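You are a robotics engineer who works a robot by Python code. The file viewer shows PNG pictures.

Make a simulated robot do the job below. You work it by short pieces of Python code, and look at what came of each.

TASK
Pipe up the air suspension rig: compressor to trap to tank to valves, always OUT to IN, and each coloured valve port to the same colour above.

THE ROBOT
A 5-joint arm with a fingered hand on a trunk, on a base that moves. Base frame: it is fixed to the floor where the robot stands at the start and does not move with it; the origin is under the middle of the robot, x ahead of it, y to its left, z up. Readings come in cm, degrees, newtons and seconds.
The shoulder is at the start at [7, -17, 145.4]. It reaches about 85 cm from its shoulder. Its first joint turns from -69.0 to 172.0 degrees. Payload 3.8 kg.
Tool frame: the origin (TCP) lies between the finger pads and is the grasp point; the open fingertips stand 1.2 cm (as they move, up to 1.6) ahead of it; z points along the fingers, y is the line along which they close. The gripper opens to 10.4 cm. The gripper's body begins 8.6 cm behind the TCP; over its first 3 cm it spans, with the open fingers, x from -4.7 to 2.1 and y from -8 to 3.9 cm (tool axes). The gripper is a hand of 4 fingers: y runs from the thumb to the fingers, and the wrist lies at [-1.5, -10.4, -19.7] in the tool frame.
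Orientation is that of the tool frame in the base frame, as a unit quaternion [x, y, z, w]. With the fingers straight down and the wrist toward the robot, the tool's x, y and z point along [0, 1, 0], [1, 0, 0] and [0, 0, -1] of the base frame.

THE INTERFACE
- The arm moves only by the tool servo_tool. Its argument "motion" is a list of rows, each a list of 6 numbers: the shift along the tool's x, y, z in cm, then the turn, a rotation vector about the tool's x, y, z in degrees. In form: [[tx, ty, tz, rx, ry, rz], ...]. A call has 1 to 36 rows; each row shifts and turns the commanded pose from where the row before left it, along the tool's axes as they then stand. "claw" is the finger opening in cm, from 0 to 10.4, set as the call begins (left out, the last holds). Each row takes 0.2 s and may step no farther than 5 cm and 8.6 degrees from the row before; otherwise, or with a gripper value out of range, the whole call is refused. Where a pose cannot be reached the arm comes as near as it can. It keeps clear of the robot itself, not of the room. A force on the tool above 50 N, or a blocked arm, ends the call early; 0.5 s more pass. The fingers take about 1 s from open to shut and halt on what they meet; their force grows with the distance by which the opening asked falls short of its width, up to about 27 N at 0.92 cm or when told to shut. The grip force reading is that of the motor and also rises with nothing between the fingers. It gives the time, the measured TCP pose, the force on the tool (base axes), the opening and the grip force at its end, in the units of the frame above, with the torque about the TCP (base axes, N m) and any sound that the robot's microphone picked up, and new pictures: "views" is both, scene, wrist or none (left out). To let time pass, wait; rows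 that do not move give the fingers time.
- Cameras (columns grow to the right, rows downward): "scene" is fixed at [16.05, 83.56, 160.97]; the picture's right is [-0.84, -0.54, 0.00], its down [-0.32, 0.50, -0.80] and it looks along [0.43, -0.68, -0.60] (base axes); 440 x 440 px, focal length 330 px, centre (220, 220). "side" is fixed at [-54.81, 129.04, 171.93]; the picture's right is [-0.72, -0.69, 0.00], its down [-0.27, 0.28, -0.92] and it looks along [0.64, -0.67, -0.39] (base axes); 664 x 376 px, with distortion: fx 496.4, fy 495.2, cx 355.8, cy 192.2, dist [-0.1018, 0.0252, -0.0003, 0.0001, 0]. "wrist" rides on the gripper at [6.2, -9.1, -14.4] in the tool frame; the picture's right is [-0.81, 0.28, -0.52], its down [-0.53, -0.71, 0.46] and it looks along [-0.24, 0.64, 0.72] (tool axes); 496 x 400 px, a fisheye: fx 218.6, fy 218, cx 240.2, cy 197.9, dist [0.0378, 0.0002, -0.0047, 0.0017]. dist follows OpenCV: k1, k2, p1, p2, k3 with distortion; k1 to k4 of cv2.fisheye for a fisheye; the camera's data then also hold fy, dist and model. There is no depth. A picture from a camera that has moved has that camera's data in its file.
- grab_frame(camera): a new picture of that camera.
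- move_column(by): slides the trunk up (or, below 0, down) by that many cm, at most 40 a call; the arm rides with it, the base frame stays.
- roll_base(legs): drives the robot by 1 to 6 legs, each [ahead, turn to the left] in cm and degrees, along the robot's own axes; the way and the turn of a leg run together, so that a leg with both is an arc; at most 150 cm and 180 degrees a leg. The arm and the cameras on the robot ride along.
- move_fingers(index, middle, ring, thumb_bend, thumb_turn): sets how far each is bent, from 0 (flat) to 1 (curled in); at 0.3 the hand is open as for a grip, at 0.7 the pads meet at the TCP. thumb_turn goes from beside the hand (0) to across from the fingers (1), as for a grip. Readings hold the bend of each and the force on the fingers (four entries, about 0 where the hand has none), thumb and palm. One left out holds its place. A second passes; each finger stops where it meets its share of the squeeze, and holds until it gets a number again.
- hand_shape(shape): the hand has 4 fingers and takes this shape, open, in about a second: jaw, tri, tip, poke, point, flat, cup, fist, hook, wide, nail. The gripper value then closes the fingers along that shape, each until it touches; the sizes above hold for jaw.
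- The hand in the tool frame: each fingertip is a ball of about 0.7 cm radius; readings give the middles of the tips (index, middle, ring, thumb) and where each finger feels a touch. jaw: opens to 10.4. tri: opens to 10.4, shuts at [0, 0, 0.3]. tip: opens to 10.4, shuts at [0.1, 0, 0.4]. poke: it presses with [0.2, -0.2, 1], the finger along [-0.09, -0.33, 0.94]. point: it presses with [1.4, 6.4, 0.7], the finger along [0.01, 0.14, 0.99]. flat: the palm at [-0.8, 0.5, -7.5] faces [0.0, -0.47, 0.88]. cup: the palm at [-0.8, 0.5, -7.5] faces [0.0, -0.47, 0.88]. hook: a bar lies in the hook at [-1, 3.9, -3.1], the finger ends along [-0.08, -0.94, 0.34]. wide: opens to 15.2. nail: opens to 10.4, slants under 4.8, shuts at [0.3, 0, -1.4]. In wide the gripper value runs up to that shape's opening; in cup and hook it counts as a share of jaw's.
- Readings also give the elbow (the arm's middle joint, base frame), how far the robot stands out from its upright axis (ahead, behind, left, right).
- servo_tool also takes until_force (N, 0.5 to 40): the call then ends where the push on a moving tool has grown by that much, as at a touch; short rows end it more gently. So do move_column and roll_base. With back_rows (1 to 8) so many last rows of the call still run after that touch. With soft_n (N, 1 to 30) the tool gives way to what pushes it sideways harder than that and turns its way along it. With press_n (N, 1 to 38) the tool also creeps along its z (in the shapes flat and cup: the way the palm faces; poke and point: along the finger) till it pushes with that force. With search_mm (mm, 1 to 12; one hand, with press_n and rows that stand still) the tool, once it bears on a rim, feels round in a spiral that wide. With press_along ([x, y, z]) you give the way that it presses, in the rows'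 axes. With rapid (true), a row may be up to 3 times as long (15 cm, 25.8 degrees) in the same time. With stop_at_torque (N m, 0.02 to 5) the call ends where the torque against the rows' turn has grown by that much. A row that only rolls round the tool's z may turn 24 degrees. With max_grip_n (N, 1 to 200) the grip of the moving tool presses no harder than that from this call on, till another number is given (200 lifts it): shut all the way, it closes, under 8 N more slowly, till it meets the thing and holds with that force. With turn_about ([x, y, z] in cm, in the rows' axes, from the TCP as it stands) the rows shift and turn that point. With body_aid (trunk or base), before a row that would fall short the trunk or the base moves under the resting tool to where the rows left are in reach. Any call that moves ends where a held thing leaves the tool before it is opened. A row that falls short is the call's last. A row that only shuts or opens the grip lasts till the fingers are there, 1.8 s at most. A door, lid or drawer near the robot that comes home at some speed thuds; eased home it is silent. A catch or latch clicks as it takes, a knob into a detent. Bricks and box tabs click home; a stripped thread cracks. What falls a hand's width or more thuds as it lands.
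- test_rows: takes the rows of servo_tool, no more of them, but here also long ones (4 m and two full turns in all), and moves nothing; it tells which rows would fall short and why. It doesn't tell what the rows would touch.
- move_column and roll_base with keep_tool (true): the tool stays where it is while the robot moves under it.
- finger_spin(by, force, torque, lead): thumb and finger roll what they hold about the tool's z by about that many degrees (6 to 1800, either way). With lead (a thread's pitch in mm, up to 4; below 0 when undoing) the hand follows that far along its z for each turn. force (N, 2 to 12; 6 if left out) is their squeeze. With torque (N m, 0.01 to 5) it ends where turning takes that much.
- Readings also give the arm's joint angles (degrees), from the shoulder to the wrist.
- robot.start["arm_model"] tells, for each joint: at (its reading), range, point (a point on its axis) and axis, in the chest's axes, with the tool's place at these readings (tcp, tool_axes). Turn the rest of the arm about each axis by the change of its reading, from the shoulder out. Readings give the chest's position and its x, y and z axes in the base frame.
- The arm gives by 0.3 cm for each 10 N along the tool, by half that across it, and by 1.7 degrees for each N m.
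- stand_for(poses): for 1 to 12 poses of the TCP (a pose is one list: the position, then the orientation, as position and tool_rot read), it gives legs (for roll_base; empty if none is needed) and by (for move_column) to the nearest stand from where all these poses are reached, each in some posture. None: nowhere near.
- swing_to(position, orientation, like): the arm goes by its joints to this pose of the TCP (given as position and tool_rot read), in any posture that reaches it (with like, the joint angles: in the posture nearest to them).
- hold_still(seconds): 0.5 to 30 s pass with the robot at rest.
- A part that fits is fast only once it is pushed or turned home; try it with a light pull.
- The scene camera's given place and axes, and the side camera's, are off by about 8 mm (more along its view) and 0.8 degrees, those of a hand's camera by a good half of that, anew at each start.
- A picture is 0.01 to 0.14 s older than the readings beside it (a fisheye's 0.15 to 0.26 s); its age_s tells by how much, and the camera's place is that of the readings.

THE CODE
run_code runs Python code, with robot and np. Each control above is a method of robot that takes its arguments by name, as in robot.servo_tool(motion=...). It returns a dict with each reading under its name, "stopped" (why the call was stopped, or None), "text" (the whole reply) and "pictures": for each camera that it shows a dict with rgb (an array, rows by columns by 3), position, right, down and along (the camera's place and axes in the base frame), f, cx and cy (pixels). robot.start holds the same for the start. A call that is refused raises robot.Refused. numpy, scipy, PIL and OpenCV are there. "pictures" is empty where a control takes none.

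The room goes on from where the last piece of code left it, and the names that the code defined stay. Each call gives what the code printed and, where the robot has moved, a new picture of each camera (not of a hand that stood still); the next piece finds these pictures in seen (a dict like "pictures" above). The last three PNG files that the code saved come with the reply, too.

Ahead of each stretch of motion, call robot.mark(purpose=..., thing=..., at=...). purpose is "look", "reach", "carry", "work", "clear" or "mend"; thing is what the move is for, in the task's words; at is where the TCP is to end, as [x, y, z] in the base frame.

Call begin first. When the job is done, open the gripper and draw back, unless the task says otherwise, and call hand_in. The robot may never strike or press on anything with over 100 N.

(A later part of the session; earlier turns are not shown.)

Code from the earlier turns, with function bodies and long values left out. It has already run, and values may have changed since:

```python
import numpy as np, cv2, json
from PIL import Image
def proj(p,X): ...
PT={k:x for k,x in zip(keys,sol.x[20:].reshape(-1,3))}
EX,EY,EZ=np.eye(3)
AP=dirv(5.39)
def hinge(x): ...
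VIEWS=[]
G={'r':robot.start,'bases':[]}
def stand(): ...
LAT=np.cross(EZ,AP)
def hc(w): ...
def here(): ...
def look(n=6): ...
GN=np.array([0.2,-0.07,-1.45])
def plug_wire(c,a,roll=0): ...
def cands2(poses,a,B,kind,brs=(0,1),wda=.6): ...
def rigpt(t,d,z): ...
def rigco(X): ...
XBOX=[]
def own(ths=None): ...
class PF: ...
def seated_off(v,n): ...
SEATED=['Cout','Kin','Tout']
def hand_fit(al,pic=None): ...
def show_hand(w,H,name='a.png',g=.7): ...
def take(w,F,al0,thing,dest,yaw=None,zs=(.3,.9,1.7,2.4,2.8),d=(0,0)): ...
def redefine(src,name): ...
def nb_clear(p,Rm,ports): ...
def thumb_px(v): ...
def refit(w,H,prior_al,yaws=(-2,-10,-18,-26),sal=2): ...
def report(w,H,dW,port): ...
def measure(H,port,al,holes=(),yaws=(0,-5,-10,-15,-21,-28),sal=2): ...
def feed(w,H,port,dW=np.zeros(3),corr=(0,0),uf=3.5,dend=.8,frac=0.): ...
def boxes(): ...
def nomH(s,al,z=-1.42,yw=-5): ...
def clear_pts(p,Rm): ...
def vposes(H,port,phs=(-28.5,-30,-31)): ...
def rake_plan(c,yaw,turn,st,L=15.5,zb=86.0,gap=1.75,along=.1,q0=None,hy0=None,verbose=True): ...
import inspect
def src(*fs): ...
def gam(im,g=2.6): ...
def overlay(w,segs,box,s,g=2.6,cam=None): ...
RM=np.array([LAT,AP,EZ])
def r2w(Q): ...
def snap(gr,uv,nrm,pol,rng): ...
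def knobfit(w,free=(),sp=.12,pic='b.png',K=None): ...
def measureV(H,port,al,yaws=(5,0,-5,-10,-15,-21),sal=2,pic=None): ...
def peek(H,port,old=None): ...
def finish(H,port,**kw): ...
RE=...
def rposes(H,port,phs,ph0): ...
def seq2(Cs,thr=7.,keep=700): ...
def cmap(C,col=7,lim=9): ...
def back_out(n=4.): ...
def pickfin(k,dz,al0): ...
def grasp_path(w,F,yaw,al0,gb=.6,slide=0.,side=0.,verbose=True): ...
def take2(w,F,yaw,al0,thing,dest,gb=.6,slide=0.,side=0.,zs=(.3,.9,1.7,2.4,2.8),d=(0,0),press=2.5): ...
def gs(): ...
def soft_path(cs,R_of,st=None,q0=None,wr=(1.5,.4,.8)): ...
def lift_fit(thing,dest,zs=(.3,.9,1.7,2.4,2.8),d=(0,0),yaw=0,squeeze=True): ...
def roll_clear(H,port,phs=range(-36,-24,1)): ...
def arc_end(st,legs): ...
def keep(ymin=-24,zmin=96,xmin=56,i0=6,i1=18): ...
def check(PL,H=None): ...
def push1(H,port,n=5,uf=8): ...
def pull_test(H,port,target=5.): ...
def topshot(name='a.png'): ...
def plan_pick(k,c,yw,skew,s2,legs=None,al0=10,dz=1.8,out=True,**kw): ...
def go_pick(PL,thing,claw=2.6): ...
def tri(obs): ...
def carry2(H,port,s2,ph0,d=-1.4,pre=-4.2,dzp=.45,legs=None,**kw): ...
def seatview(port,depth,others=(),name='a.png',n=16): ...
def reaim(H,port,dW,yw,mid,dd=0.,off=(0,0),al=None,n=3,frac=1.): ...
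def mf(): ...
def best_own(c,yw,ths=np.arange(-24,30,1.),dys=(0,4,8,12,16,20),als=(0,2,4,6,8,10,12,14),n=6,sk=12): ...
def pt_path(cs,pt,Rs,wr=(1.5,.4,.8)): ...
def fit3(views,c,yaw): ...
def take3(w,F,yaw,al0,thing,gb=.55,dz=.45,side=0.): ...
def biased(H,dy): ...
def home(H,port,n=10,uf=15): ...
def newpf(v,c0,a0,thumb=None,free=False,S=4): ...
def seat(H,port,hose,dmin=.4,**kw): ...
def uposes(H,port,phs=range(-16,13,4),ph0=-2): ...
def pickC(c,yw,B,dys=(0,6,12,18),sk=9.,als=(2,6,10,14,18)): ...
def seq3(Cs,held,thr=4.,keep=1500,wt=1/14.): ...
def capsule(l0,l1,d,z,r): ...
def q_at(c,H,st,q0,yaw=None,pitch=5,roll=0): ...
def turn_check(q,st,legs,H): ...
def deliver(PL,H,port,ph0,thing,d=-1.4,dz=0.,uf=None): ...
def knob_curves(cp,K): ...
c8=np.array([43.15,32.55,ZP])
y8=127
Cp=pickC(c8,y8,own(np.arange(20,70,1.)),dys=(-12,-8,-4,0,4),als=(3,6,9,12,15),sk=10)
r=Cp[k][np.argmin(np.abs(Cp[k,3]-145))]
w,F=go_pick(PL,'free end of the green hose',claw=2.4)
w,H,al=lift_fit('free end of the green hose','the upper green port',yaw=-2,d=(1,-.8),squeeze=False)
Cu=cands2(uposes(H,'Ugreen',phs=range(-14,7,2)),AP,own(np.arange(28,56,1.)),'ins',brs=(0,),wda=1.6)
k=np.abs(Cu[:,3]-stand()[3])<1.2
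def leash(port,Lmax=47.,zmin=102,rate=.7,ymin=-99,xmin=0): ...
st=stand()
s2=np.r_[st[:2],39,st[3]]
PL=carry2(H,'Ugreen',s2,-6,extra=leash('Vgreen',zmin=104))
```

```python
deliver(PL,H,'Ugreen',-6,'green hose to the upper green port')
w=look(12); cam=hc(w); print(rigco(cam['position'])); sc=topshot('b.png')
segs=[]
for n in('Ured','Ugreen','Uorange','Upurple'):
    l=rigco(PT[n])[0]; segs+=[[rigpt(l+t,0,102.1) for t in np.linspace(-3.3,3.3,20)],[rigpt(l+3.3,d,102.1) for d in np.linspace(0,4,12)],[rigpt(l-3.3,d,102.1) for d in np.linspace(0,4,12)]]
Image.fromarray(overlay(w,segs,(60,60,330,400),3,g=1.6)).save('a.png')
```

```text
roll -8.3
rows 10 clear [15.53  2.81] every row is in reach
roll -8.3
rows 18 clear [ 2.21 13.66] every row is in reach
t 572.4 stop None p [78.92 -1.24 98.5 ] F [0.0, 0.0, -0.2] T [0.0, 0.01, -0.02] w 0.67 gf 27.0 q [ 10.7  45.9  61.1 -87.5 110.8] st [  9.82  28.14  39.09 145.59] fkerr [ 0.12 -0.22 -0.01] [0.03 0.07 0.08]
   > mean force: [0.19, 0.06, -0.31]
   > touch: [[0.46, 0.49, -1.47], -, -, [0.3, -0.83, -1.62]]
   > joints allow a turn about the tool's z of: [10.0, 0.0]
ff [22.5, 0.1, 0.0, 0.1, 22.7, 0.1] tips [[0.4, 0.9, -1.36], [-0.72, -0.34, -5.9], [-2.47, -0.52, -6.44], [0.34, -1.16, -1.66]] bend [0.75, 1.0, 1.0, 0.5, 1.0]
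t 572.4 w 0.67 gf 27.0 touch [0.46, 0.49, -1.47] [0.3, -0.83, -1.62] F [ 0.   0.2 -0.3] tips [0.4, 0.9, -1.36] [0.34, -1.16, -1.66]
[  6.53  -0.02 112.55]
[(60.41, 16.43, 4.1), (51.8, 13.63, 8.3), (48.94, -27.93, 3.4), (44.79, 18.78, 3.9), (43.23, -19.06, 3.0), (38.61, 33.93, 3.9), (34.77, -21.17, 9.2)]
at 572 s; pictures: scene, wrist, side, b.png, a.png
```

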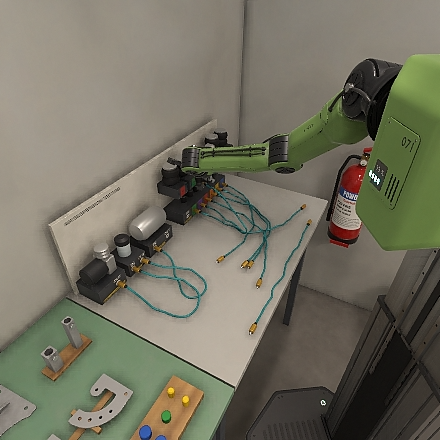

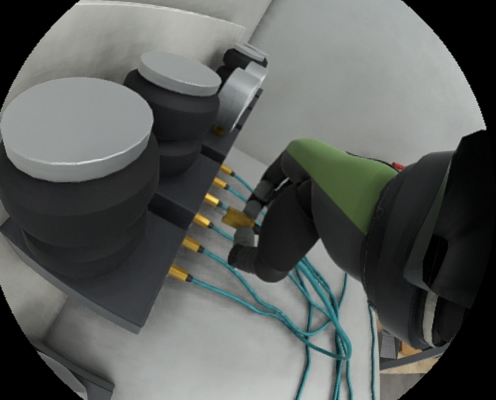

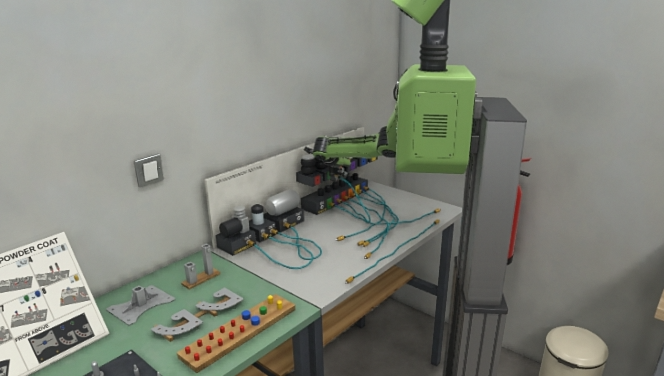

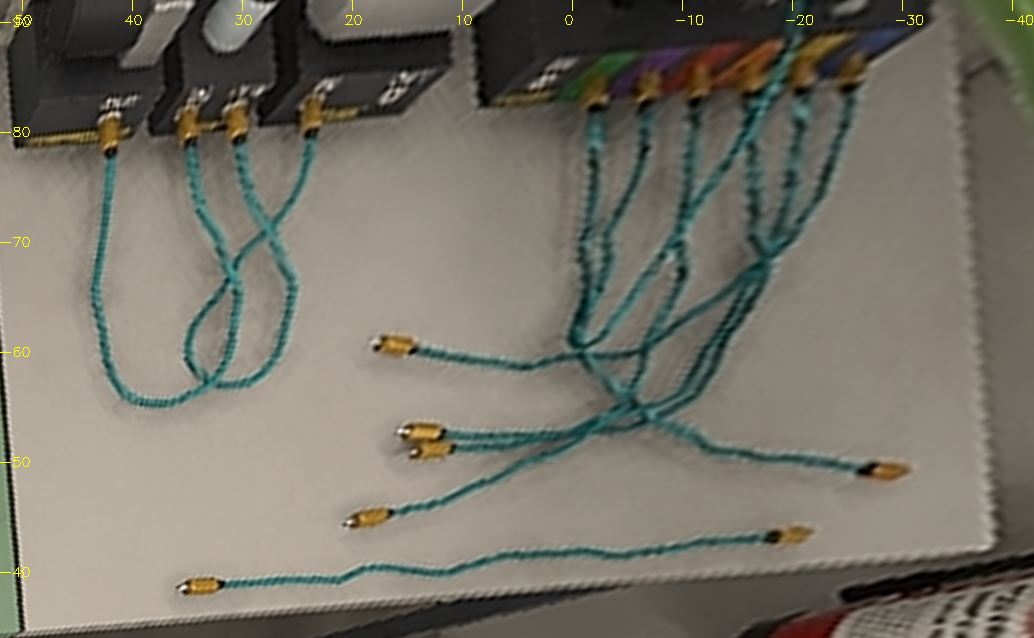

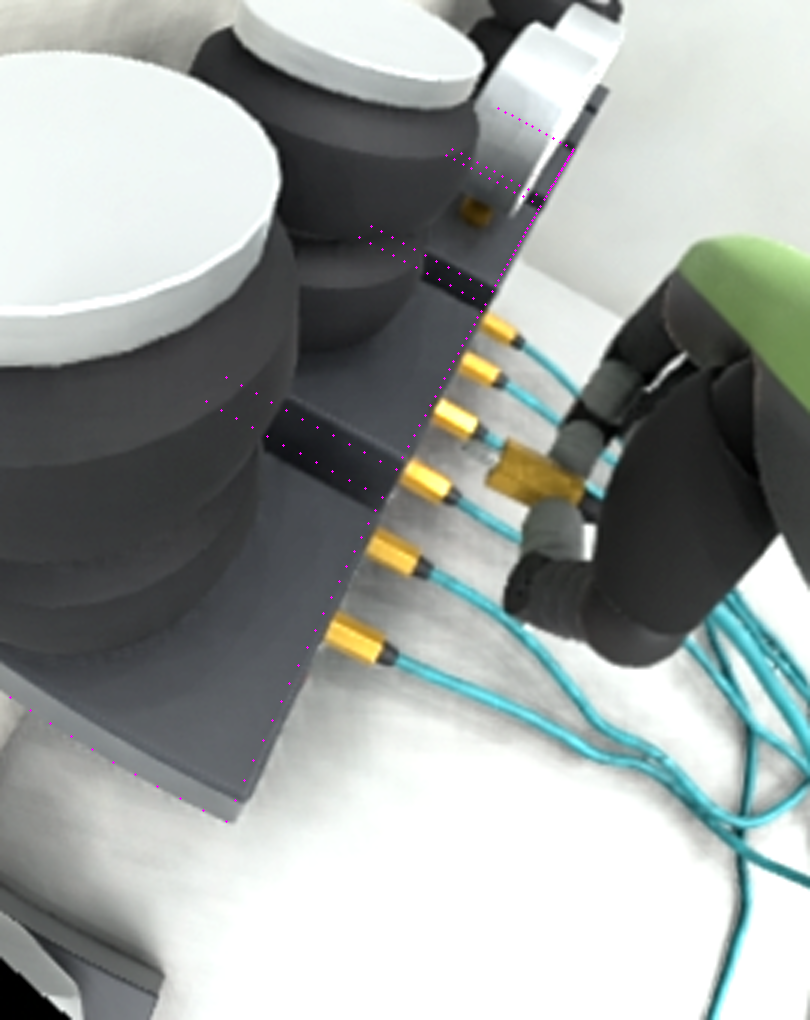

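```python
def rect(v,n,hw=4.2,hh=3.2,s=40,dd=0.):
    cam=hc(v); U,Vv=np.meshgrid(np.arange(-hw,hw,1/s),-np.arange(-hh,hh,1/s)); X=PT[n]+dd*AP-U.reshape(-1,1)*LAT+Vv.reshape(-1,1)*EZ; uv=proj(cam,X).astype(np.float32)
    im=np.ascontiguousarray(gam(cv2.remap(v['rgb'],uv[:,0].reshape(U.shape),uv[:,1].reshape(U.shape),cv2.INTER_CUBIC),1.7))
    for t in np.arange(-3,3.1,1): cv2.line(im,(int((hw+t)*s),0),(int((hw+t)*s),8),(255,255,0)); cv2.line(im,(0,int((hh+t)*s)),(8,int((hh+t)*s)),(255,255,0))
    cv2.drawMarker(im,(int(hw*s),int(hh*s)),(255,255,255),0,10); return im
good=[]
for v,r in VIEWS:
    cam=hc(v); cp=rigco(cam['position'])
    for n in('Ured','Ugreen','Uorange','Upurple'):
        uv=proj(cam,PT[n]); D=PT[n]-cam['position']; ang=np.degrees(np.arccos(D@AP/np.linalg.norm(D)))
        if np.hypot(uv[0]-240,uv[1]-198)<215 and 10<uv[1]<390 and D@cam['along']>0 and ang<58 and np.linalg.norm(D)<26: good.append((round(np.linalg.norm(D)/np.cos(np.radians(ang)),1),r['time_s'],n,np.round(cp,1).tolist(),v))
good.sort(key=lambda z:z[0]); seen_=set(); sel=[]
for g in good:
    if (g[1],g[2]) not in seen_: seen_.add((g[1],g[2])); sel.append(g)
print([g[:4] for g in sel[:9]])
ims=[rect(g[4],g[2]) for g in sel[:6]]; Image.fromarray(np.vstack([np.hstack(ims[:3]),np.hstack(ims[3:6])])).save('a.png')
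```

```text
[(np.float64(21.8), 151.2, 'Uorange', [-13.6, -21.0, 96.0]), (np.float64(22.4), 145.7, 'Uorange', [-13.0, -21.2, 95.0]), (np.float64(23.7), 151.2, 'Upurple', [-13.6, -21.0, 96.0]), (np.float64(23.9), 143.0, 'Uorange', [-12.5, -21.9, 93.3]), (np.float64(24.4), 137.5, 'Uorange', [-12.5, -21.8, 92.4]), (np.float64(24.7), 145.7, 'Upurple', [-13.0, -21.2, 95.0]), (np.float64(26.4), 143.0, 'Upurple', [-12.5, -21.9, 93.3]), (np.float64(26.9), 137.5, 'Upurple', [-12.5, -21.8, 92.4])]
at 572 s; pictures: a.png
```

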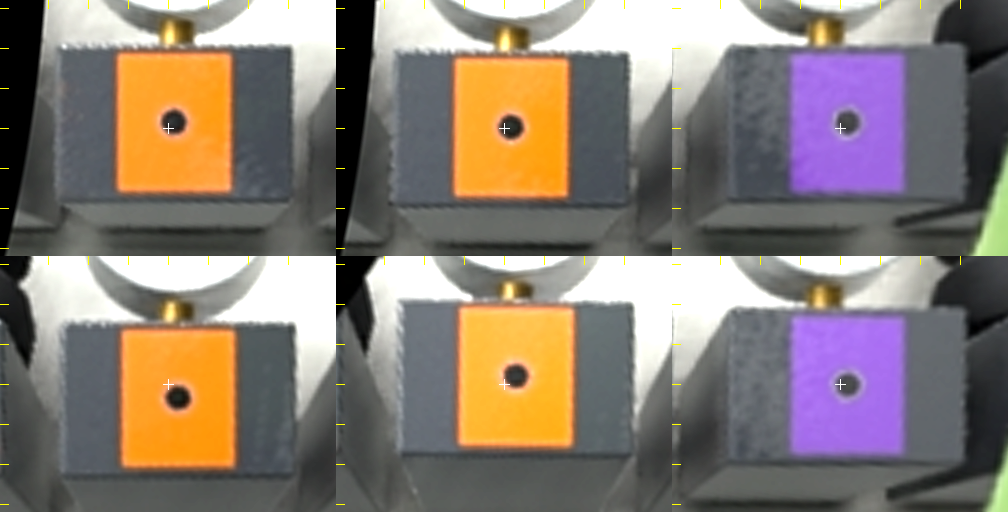

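```python
UN=['Ured','Ugreen','Uorange','Upurple','Ublue','Uyellow']; KU=dict(hw=2.95,zt=101.91,de=0.)
_kv=knob_curves
def u_curves(cp,K):
    out=[]
    for i,n in enumerate(UN):
        l=rigco(PT[n])[0]; v=cp[0]-l
        if v>24 or v<-4: continue
        ls=np.linspace(-2.5,2.5,8)+l; out.append(('front'+n,np.c_[ls,np.full(8,K['de']),np.full(8,K['zt'])],np.array([0,-1,0.]),1))
        dmax=1.5 if n in('Ured','Ugreen','Ublue','Uyellow') else .9; ds=np.linspace(.3,dmax,6)
        if v>K['hw']+2.5 and i: out.append(('left'+n,np.c_[np.full(6,l+K['hw']),ds,np.full(6,K['zt'])],np.array([-1,0,0.]),1))
        if v>-1.5 and i<5 and v<19: out.append(('right'+n,np.c_[np.full(6,l-K['hw']),ds,np.full(6,K['zt'])],np.array([1,0,0.]),1))
    return out
def knob_curves(cp,K): return u_curves(cp,K) if 'hw' in K else _kv(cp,K)
x=knobfit(w,free=('hw',),sp=.3,pic=None,K=KU); x=knobfit(w,sp=.3,pic='b.png',K=KU)
for n in('Vgreen','Vpurple','Vred'):
    e,x_,sd,cst=seated_off(w,n); print(n,'e',np.round(RM@e,2),'x',np.round(x_,2),'cost %.0f'%cst,'edge shift along e',round(-(x[:3]@RM@e),2))
```

```text
knob fit [ 0.03  0.16 -0.11  2.99] sd [0.07 0.02 0.07 0.02] rms 0.35 n 48
knob fit [ 0.05  0.16 -0.09] sd [0.07 0.02 0.08] rms 0.42 n 48
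Vgreen e [ 0.91  0.   -0.41] x [-0.15 36.38 -0.5 ] cost 45 edge shift along e -0.08
Vpurple e [ 0.85  0.   -0.53] x [-0.13 25.24 -0.32] cost 17 edge shift along e -0.09
Vred e [ 0.78  0.   -0.63] x [-0.02 48.96 -1.62] cost 14 edge shift along e -0.09
at 572 s; pictures: b.png
```

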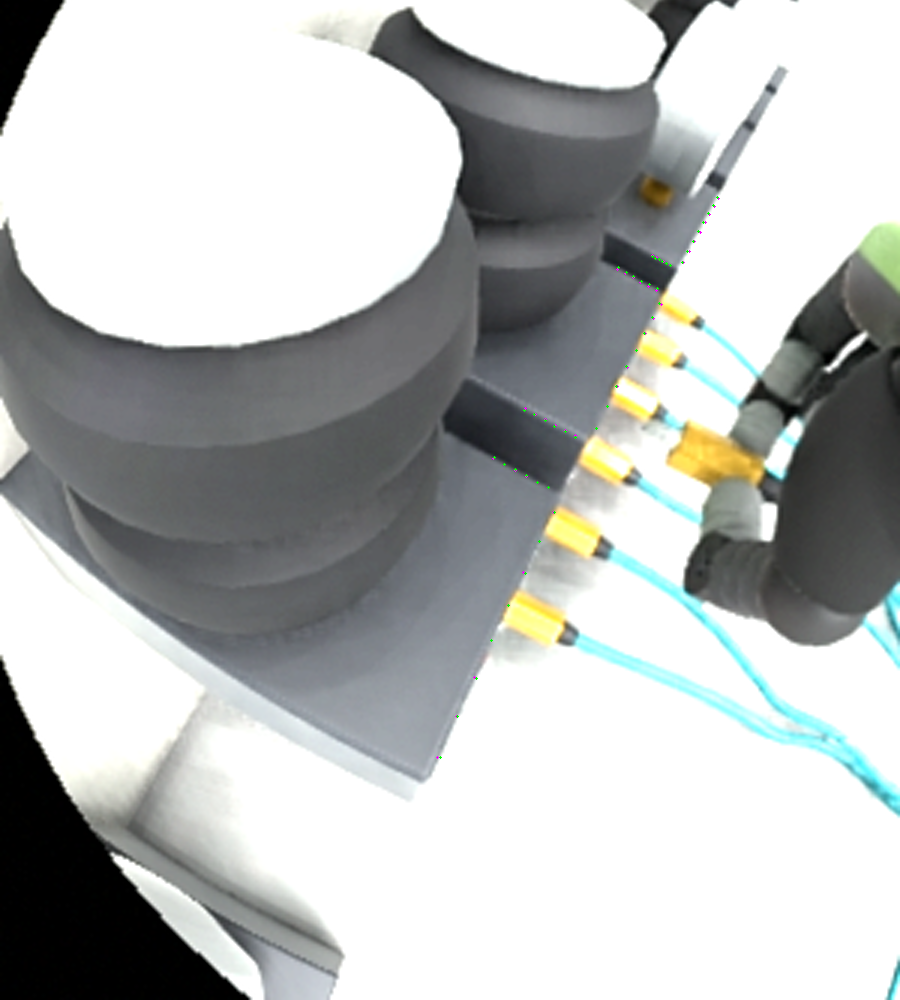

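```python
_uc=u_curves
def u_curves(cp,K):
    out=_uc(cp,K); l=rigco(PT['Ured'])[0]
    if cp[0]>l-2: out.append(('leftR',np.c_[np.full(10,l+K['hw']),np.linspace(.4,2.4,10),np.full(10,K['zt'])],np.array([1,0,0.]),1))
    return out
s_=inspect.getsource(newpf).replace('<16:','<32:').replace('102.1','101.91'); redefine(s_,'newpf')
def measureV(H,port,al,yaws=(5,0,-5,-10,-15,-21),sal=2,pic=None):
    w=look(12); x=knobfit(w,sp=.25,pic=pic,K=KU if port[0]=='U' else None); G['occ']=x[1]; H=refit(w,H,al,yaws,sal); dW=x[:3]@RM; report(w,H,dW,port); show_hand(w,H)
    G['dW']=w['tp']+w['tR']@H['tip']+dW-(lambda p,Rm:p+Rm@H['tip'])(*here()); return w,H,dW
def peek(H,port,old=None):
    w=look(10); x=knobfit(w,sp=.25,pic=None,K=KU if port[0]=='U' else None); G['occ']=x[1]; dW=x[:3]@RM; report(w,H,dW,port); H['segs']=plug_wire(w['tp']+w['tR']@H['c'],w['tR']@H['a'],H['roll']); show_hand(w,H)
    G['dW']=w['tp']+w['tR']@H['tip']+dW-(lambda p,Rm:p+Rm@H['tip'])(*here()); return w,dW
redefine(inspect.getsource(seatview).replace("pic=None)","pic=None,K=KU if port[0]=='U' else None)"),'seatview')
H0=H; w,H,dW=measureV(H,'Ugreen',H['al'],yaws=(5,0,-5,-10),sal=3,pic='b.png')
```

```text
knob fit [ 0.02  0.16 -0.11] sd [0.02 0.02 0.03] rms 0.42 n 58
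photo al 5.6 yaw 0.8 roll 29 x [ 0.75 -0.03  0.01] sd [2.  1.9] tip [ 3.18 -0.13 -1.27] noise 36 [(5, 116)]
tip rel [-0.12 -1.15  0.07] axis left/up [-0.8  1.6] F [ 0.   0.2 -0.3]
at 572 s; pictures: b.png, a.png
```

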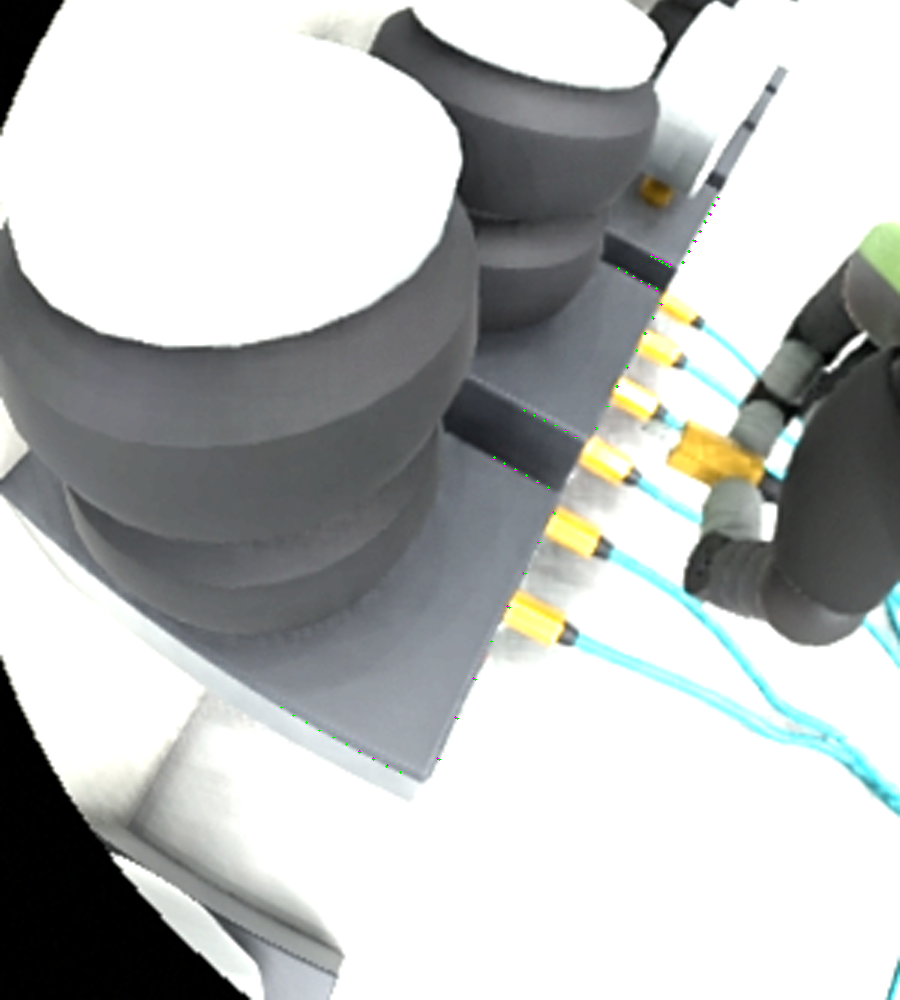

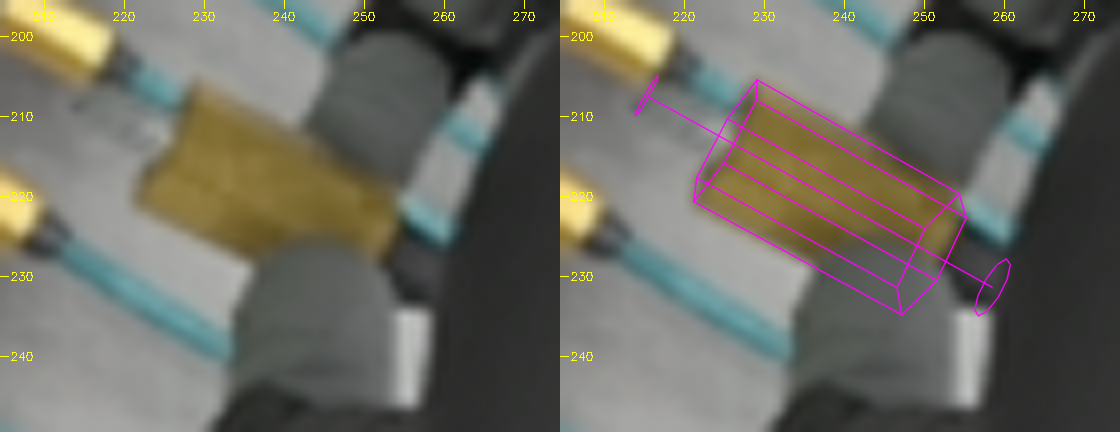

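```python
feed(w,biased(H,-1),'Ugreen',dW,uf=4,frac=.8,dend=.85,corr=(.18,.19)); w,dW=peek(H,'Ugreen')
```

```text
clear [ 1.53 13.72]
t 575.3 None | tip [0.09 0.35 0.12] F lat/in/up [-0.5 -3.3 -0.4] gf 27.4 w 0.66 [] [0.37, 0.57, -1.52] [0.17, -0.83, -1.57]
['a touch in row 10; it went on from row 12'] 11
knob fit [-0.    0.1   0.01] sd [0.02 0.02 0.04] rms 0.43 n 57
tip rel [0.06 0.27 0.18] axis left/up [-1.1  0.5] F [-0.5 -3.3 -0.4]
at 575 s; pictures: scene, wrist, side, a.png
```

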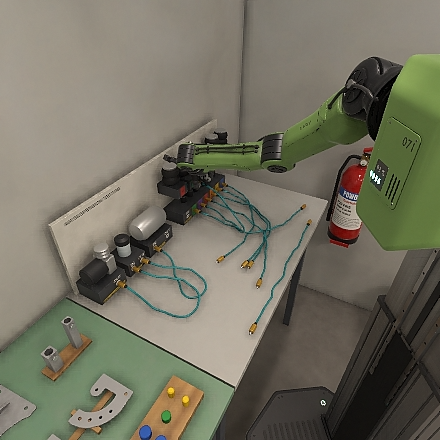

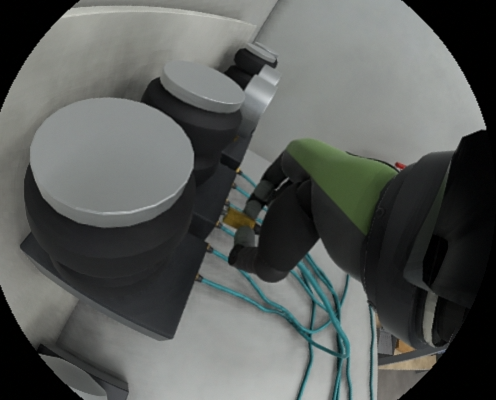

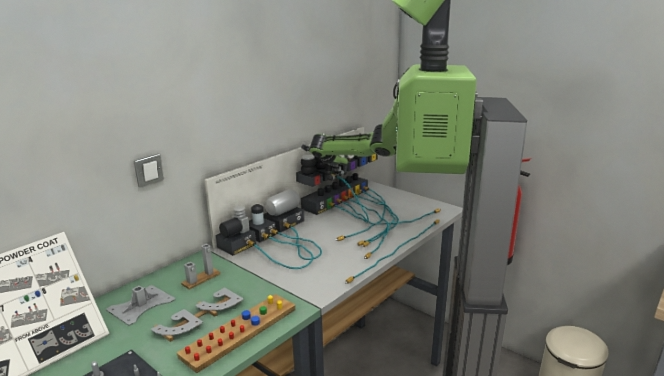

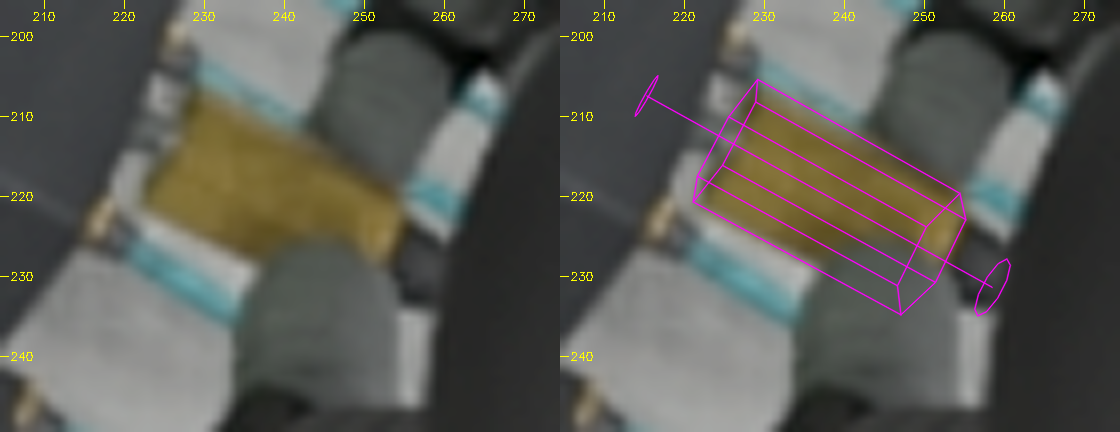

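```python
if seat(H,'Ugreen','8L',dmin=.42,claw=2.4,back=1.2,up=.8): sc=topshot()
else: w,dW=peek(H,'Ugreen'); w,dW=seatview('Ugreen',.4,name='b.png')
```

```text
t 576.9 None | tip [-0.04  0.65  0.17] F lat/in/up [ -0.1 -10.3  -0.4] gf 27.3 w 0.62 [] [0.36, 0.54, -1.4] [0.11, -0.7, -1.68]
t 579.5 None | tip [-0.    1.74  0.02] F lat/in/up [  0.5 -16.5  -0.7] gf 27.3 w 0.63 ['heard: snap'] [0.26, 0.6, -1.34] [0.09, -0.6, -1.63]
t 581.0 None | tip [0.2  1.13 0.2 ] F lat/in/up [ 0.5  4.9 -1.8] gf 27.5 w 0.58 [] [0.41, 0.61, -1.39] [0.45, -0.64, -1.62]
t 583.8 stop None p [79.65 -0.83 99.52] F [0.4, -0.6, 1.1] T [-0.01, 0.0, 0.01] w 2.36 gf 0.1 q [ 13.7  46.   59.2 -88.4 108.7] st [  9.77  28.14  39.1  145.55] fkerr [ 0.05 -0.17  0.11] [0.11 0.02 0.11]
   > joints allow a turn about the tool's z of: [10.0, 0.0]
[(60.41, 16.43, 4.1), (51.8, 13.63, 8.4), (48.92, -27.93, 3.4), (44.79, 18.77, 3.9), (43.23, -19.05, 3.0), (38.61, 33.93, 3.9), (34.78, -21.18, 9.2)]
at 584 s; pictures: scene, wrist, side, a.png
```

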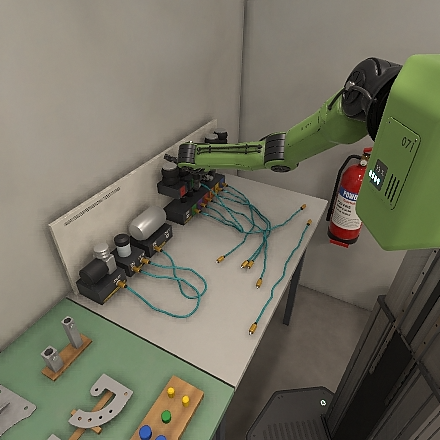

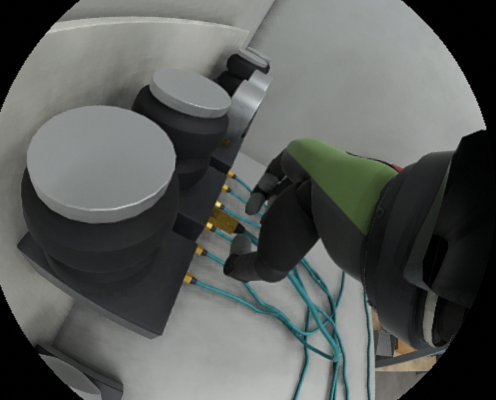

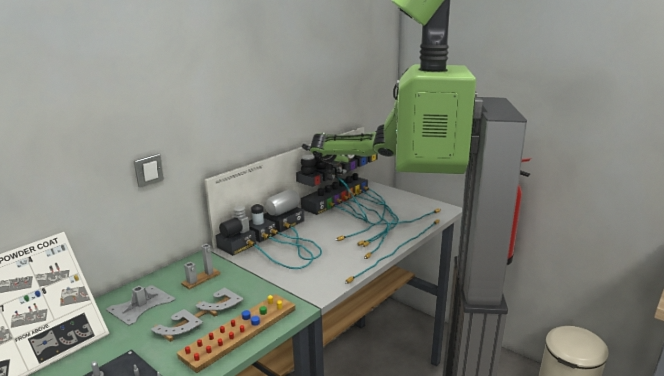

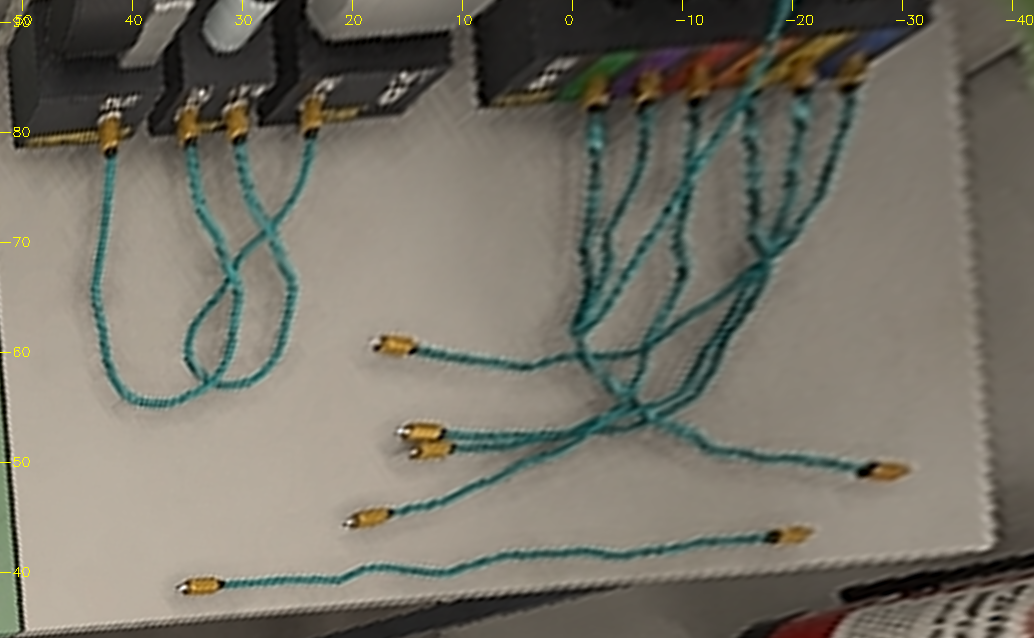

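```python
ROOM=np.array([[53,140,-60,30,60,99.],[-120,-52,-90,30,40,200],[-120,40,-200,-98,40,125]])
LOOPS={'green':[[-6.2,-4.2,-11,0,85,100.5],[-6.5,-2,-23,-11,85,98.]]}
def setbox(skip=()): XBOX[:]=[ROOM]+[np.array(v,float) for k,v in LOOPS.items() if k not in skip]
setbox()
def up_out(n=3.):
    """extra cost: leave an upper port upward and back"""
    c0=(lambda p,Rm:p+Rm@GN)(*here())
    def f(c,Rm,d,Q):
        e=c-c0; wgt=np.exp(-(d[:,0]/n)**2); wgt[len(c)//2:]=0
        return np.r_[wgt*(e@LAT)*2.5,wgt*hinge(.7*d[:,0]-e[:,2])*3]
    return f
C=best_own(*RE['9R'],ths=np.arange(-6,16,1.),dys=(6,8,10,12),als=(6,8,10,12,14),sk=14); k=np.abs(C[:,3]-stand()[3])<.5; r=C[k][0]; print(np.round(r,1))
PL=plan_pick('9R',*RE['9R'],r[13],np.r_[stand()[:2],r[2],stand()[3]],al0=r[4],tab=6,extra=up_out(),sr=(.6,.7),rig=2.5)
```

```text
[[   9.8   28.1    1.   145.5   10.    -0.5    0.     0.9   15.8   25.2   47.6  -96.1  155.2   10. ]
 [   9.8   28.1   -1.   144.7    8.    -0.5    0.     1.    18.6   24.4   46.5  -98.2  153.9    8. ]
 [   9.8   28.1    0.   145.5    8.    -0.5    0.     1.    17.8   24.7   45.3  -95.9  153.    10. ]
 [   9.8   28.1    0.   144.6   10.    -0.5    0.     1.    16.7   24.9   48.8  -98.5  155.9    8. ]
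 [   9.8   28.1    2.   146.3   10.    -0.5    0.     1.1   15.    25.5   46.5  -93.8  154.4   12. ]
 [   9.8   28.1   -2.   143.8    8.    -0.5    0.     1.1   19.5   24.    47.5 -100.4  154.7    6. ]]
[  9.8  28.1   1.  145.5  10.   -0.5   0.    0.9  15.8  25.2  47.6 -96.1 155.2  10. ]
al 9.9 s*ph -0.5 dyaw -0.0 cost 0.0 [ 16.  25.  47. -96. 155.]
cost 33 legs [[0, -38.1028717678297]] qt [   6.   38.   84. -108.  145.]
[[  79.9    0.   102.5    1.3   16.3  -37.3  -77.1   13.3   46.7   62.5  -91.4  113.9]
 [  79.5    2.5  104.     2.5   18.   -25.   -72.5   12.4   45.9   69.4  -97.   123.6]
 [  77.3    5.5  103.3    3.8   17.4  -19.4  -70.    10.2   43.3   75.4 -101.8  132.4]
 [  74.3    8.1  101.8    5.1   16.1  -16.3  -68.4    7.4   40.    81.  -106.   141. ]
 [  72.7    9.4  101.     5.6   15.3  -14.9  -67.6    6.    38.3   83.6 -107.7  145.3]
 [  69.5    0.8  101.     2.3   15.3  -22.9  -67.6    6.    38.3   83.6 -107.7  145.3]
 [  65.1   -7.2  101.     2.7   15.3  -31.   -67.6    6.    38.3   83.6 -107.7  145.3]
 [  58.1  -16.3  101.     9.7   15.3  -41.   -67.6    6.    38.3   83.6 -107.7  145.3]
 [  51.4  -22.7  101.    15.1   15.3  -49.   -67.6    6.    38.3   83.6 -107.7  145.3]
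 [  47.8  -25.4  101.    18.    15.3  -53.   -67.6    6.    38.3   83.6 -107.7  145.3]
 [  46.5  -24.    97.3   15.5   11.6  -59.2  -67.3    7.9   34.3   76.7 -107.3  155.1]
 [  45.3  -22.3   93.9   13.3    8.2  -66.7  -68.2    9.8   30.8   69.5 -106.2  161.9]
 [  44.2  -20.5   90.7   10.9    4.9  -73.4  -72.3   11.7   28.    62.  -104.2  161.9]]
column moves (by, rig, table) [(np.float64(0.0), np.float64(5.6), np.float64(15.3)), (np.float64(0.0), np.float64(18.0), np.float64(15.3))]
at 584 s; pictures: none, as the robot has not moved
```

```python
topshot()
print({k:(v if not hasattr(v,'shape') else v.shape) for k,v in PL.items() if k not in('A','B')})
print(SEATED); print(LOOPS); print(ROOM)
```

```text
[(60.41, 16.43, 4.1), (51.8, 13.63, 8.4), (48.92, -27.94, 3.4), (44.79, 18.77, 3.9), (43.22, -19.05, 3.0), (38.61, 33.93, 3.9), (34.78, -21.2, 9.4)]
{'legs': [[0, -38.1028717678297]], 'st0': (4,), 'st1': (4,), 'hi': (), 'cost': (), 'colfirst': False, 'k': '9R', 'al0': (), 'dz': 1.8, 'yw': -85}
['Cout', 'Kin', 'Tout', 'Tin', 'Vblue', 'Vyellow', 'Vorange', 'Vred', 'Vpurple', 'Vgreen', 'Ugreen']
{'green': [[-6.2, -4.2, -11, 0, 85, 100.5], [-6.5, -2, -23, -11, 85, 98.0]]}
[[  53.  140.  -60.   30.   60.   99.]
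 [-120.  -52.  -90.   30.   40.  200.]
 [-120.   40. -200.  -98.   40.  125.]]
at 584 s; pictures: a.png
```

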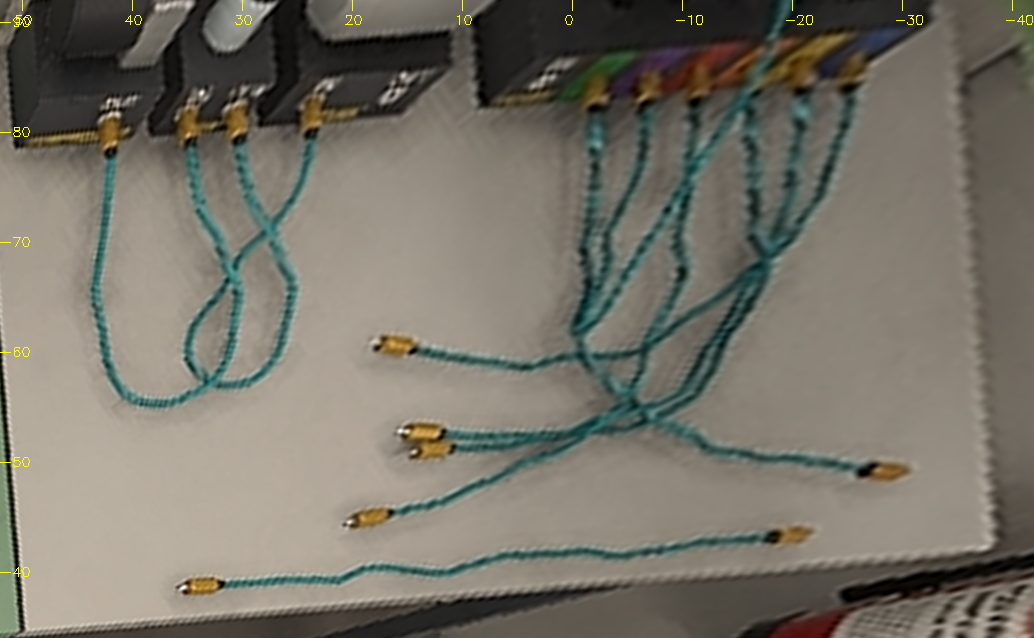

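```python
thing='right end of the ninth hose'; dest='the valve block IN port'
w,F=go_pick(PL,thing,claw=2.2); print({k:F[k] for k in ('c','yaw')})
```

```text
rows 8 clear [ 2.19 14.67] every row is in reach
al 9.9 s*ph -0.5 dyaw -0.0 cost 0.0 [ 16.  25.  48. -96. 155.]
rows 10 clear [28.01  1.74] every row is in reach
t 591.1 stop None p [ 43.23 -19.26  85.93] F [0.1, 0.2, 0.0] T [0.01, 0.02, -0.02] w 2.35 gf 0.2 q [  13.4   25.8   54.4 -100.5  155.9] st [  9.82  27.95   0.98 145.55] fkerr [ 0.05 -0.04 -0.07] [ 0.05 -0.02 -0.07]
   > mean force: [-0.27, -0.12, -0.15]
   > joints allow a turn about the tool's z of: [0.0, 0.0]
ff [0.1, 0.1, 0.0, 0.0, 0.0, 0.1] tips [[0.2, 1.88, -1.34], [-0.99, -0.38, -4.71], [-2.5, -0.71, -5.64], [0.29, -1.93, -1.45]] bend [0.71, 0.93, 0.95, 0.5, 1.0]
plug [ 43.19 -19.77  85.71] moved [-0.21 -0.21  0.  ] yaw -84.9 inl 0.73
{'c': array([ 43.19, -19.77,  85.71]), 'yaw': np.float64(-84.88347971853221)}
at 591 s; pictures: scene, wrist, side, a.png, b.png
```

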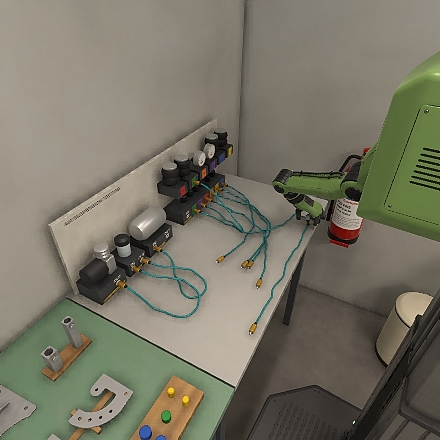

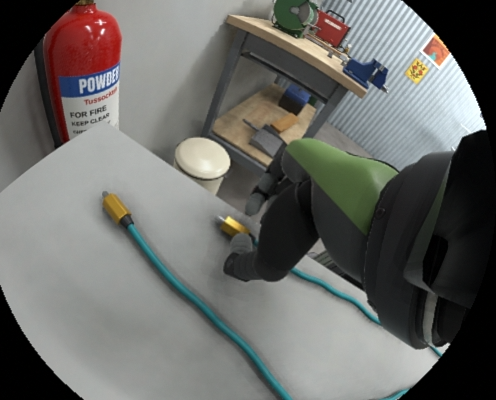

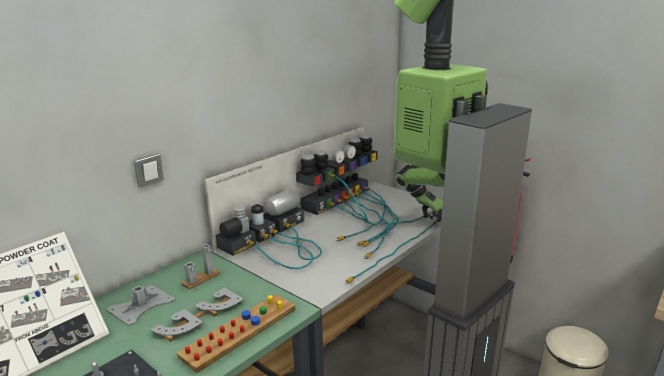

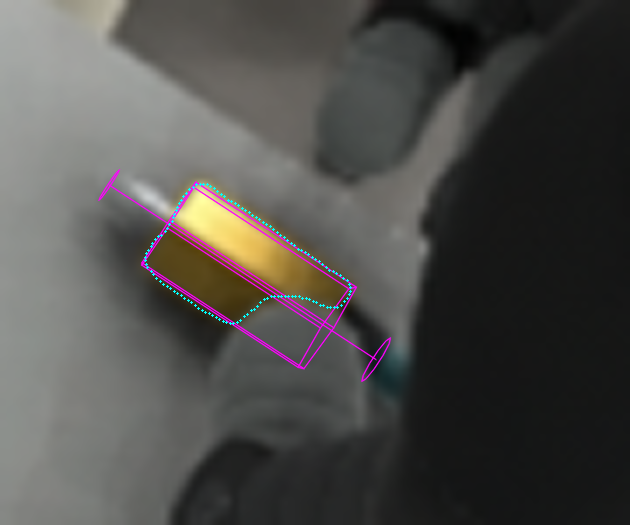

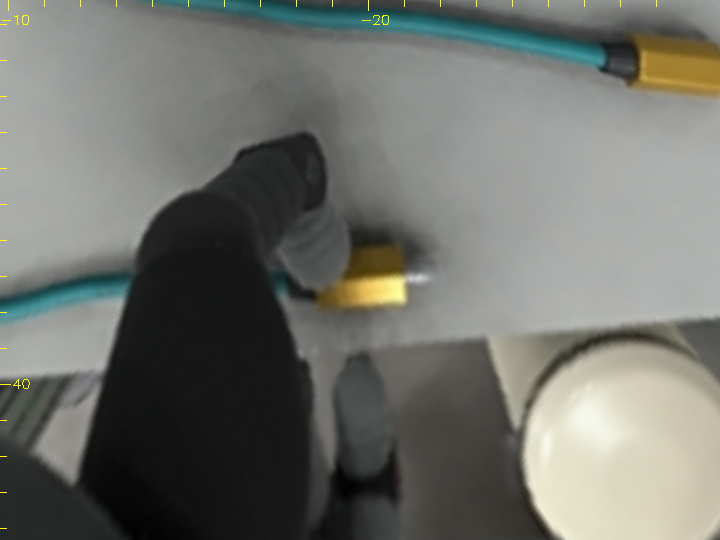

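```python
o=take2(w,F,F['yaw']+10,10,thing,dest,gb=.7,side=.12)
w=look(8); Image.fromarray(cv2.resize(gam(w['rgb'][170:280,190:300],1.4),None,fx=6,fy=6,interpolation=cv2.INTER_CUBIC)).save('a.png')
```

```text
al 10.1 s*ph -0.5 dyaw 0.0 cost 0.0 [ 15.  25.  48. -96. 155.]
down [-0.6, 0.7, 0.9] [None, None, None, [-0.26, -2.12, -0.71]] [ 43.09 -19.03  85.79]
t 595.0 w 0.81 gf 9.7 touch [0.25, 0.61, -1.36] [0.16, -0.76, -1.52] F [-0.9  0.4  3.4] tips [0.4, 0.98, -1.41] [0.25, -1.26, -1.65]
at 595 s; pictures: scene, wrist, side, a.png
```

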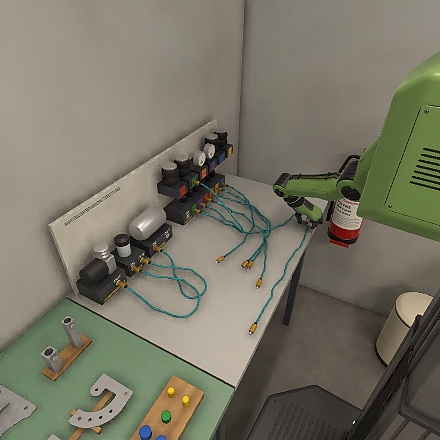

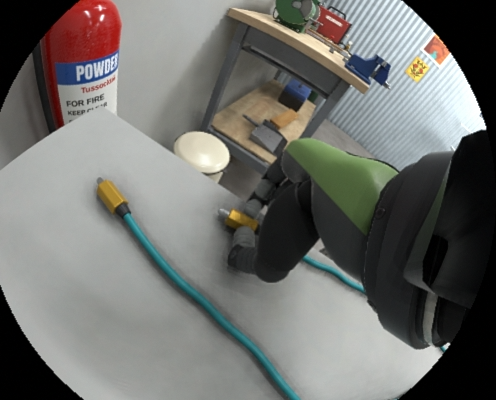

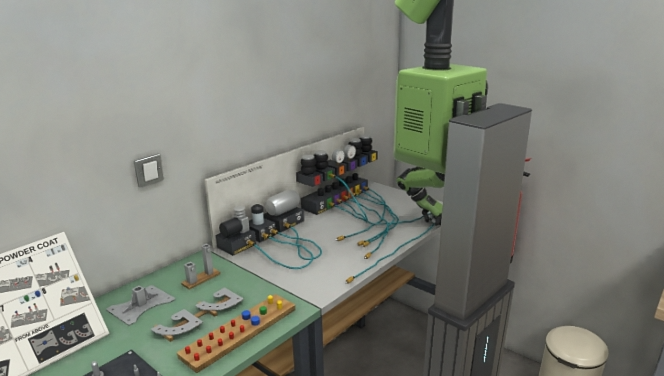

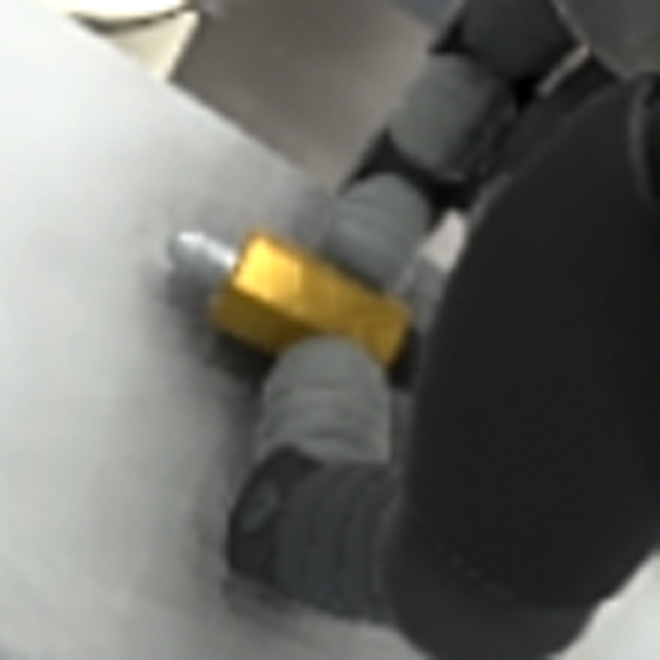

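```python
w,H,al=lift_fit(thing,dest,yaw=0,d=(1,0),squeeze=False)
print({k:np.round(H[k],2) for k in('c','a','tip','al','yaw')})
```

```text
t 596.6 w 0.57 gf 12.2 touch [0.48, 0.5, -1.44] [0.16, -0.8, -1.38] F [0.4 0.3 0. ] tips [0.51, 0.94, -1.32] [0.23, -1.37, -1.55]
photo al 6.8 yaw -4.6 roll 46 x [0.51 0.01 0.  ] sd [1.4 1.3] tip [ 2.87 -0.35 -1.12] noise 32 [(7, 92), (6, 164), (6, 90)]
al0 10.2 mid [ 0.28 -0.15 -1.42]
{'c': array([ 0.79, -0.19, -1.36]), 'a': array([ 0.99, -0.08,  0.12]), 'tip': array([ 2.87, -0.35, -1.12]), 'al': np.float64(6.76), 'yaw': np.float64(-4.56)}
at 597 s; pictures: scene, wrist, side, a.png
```

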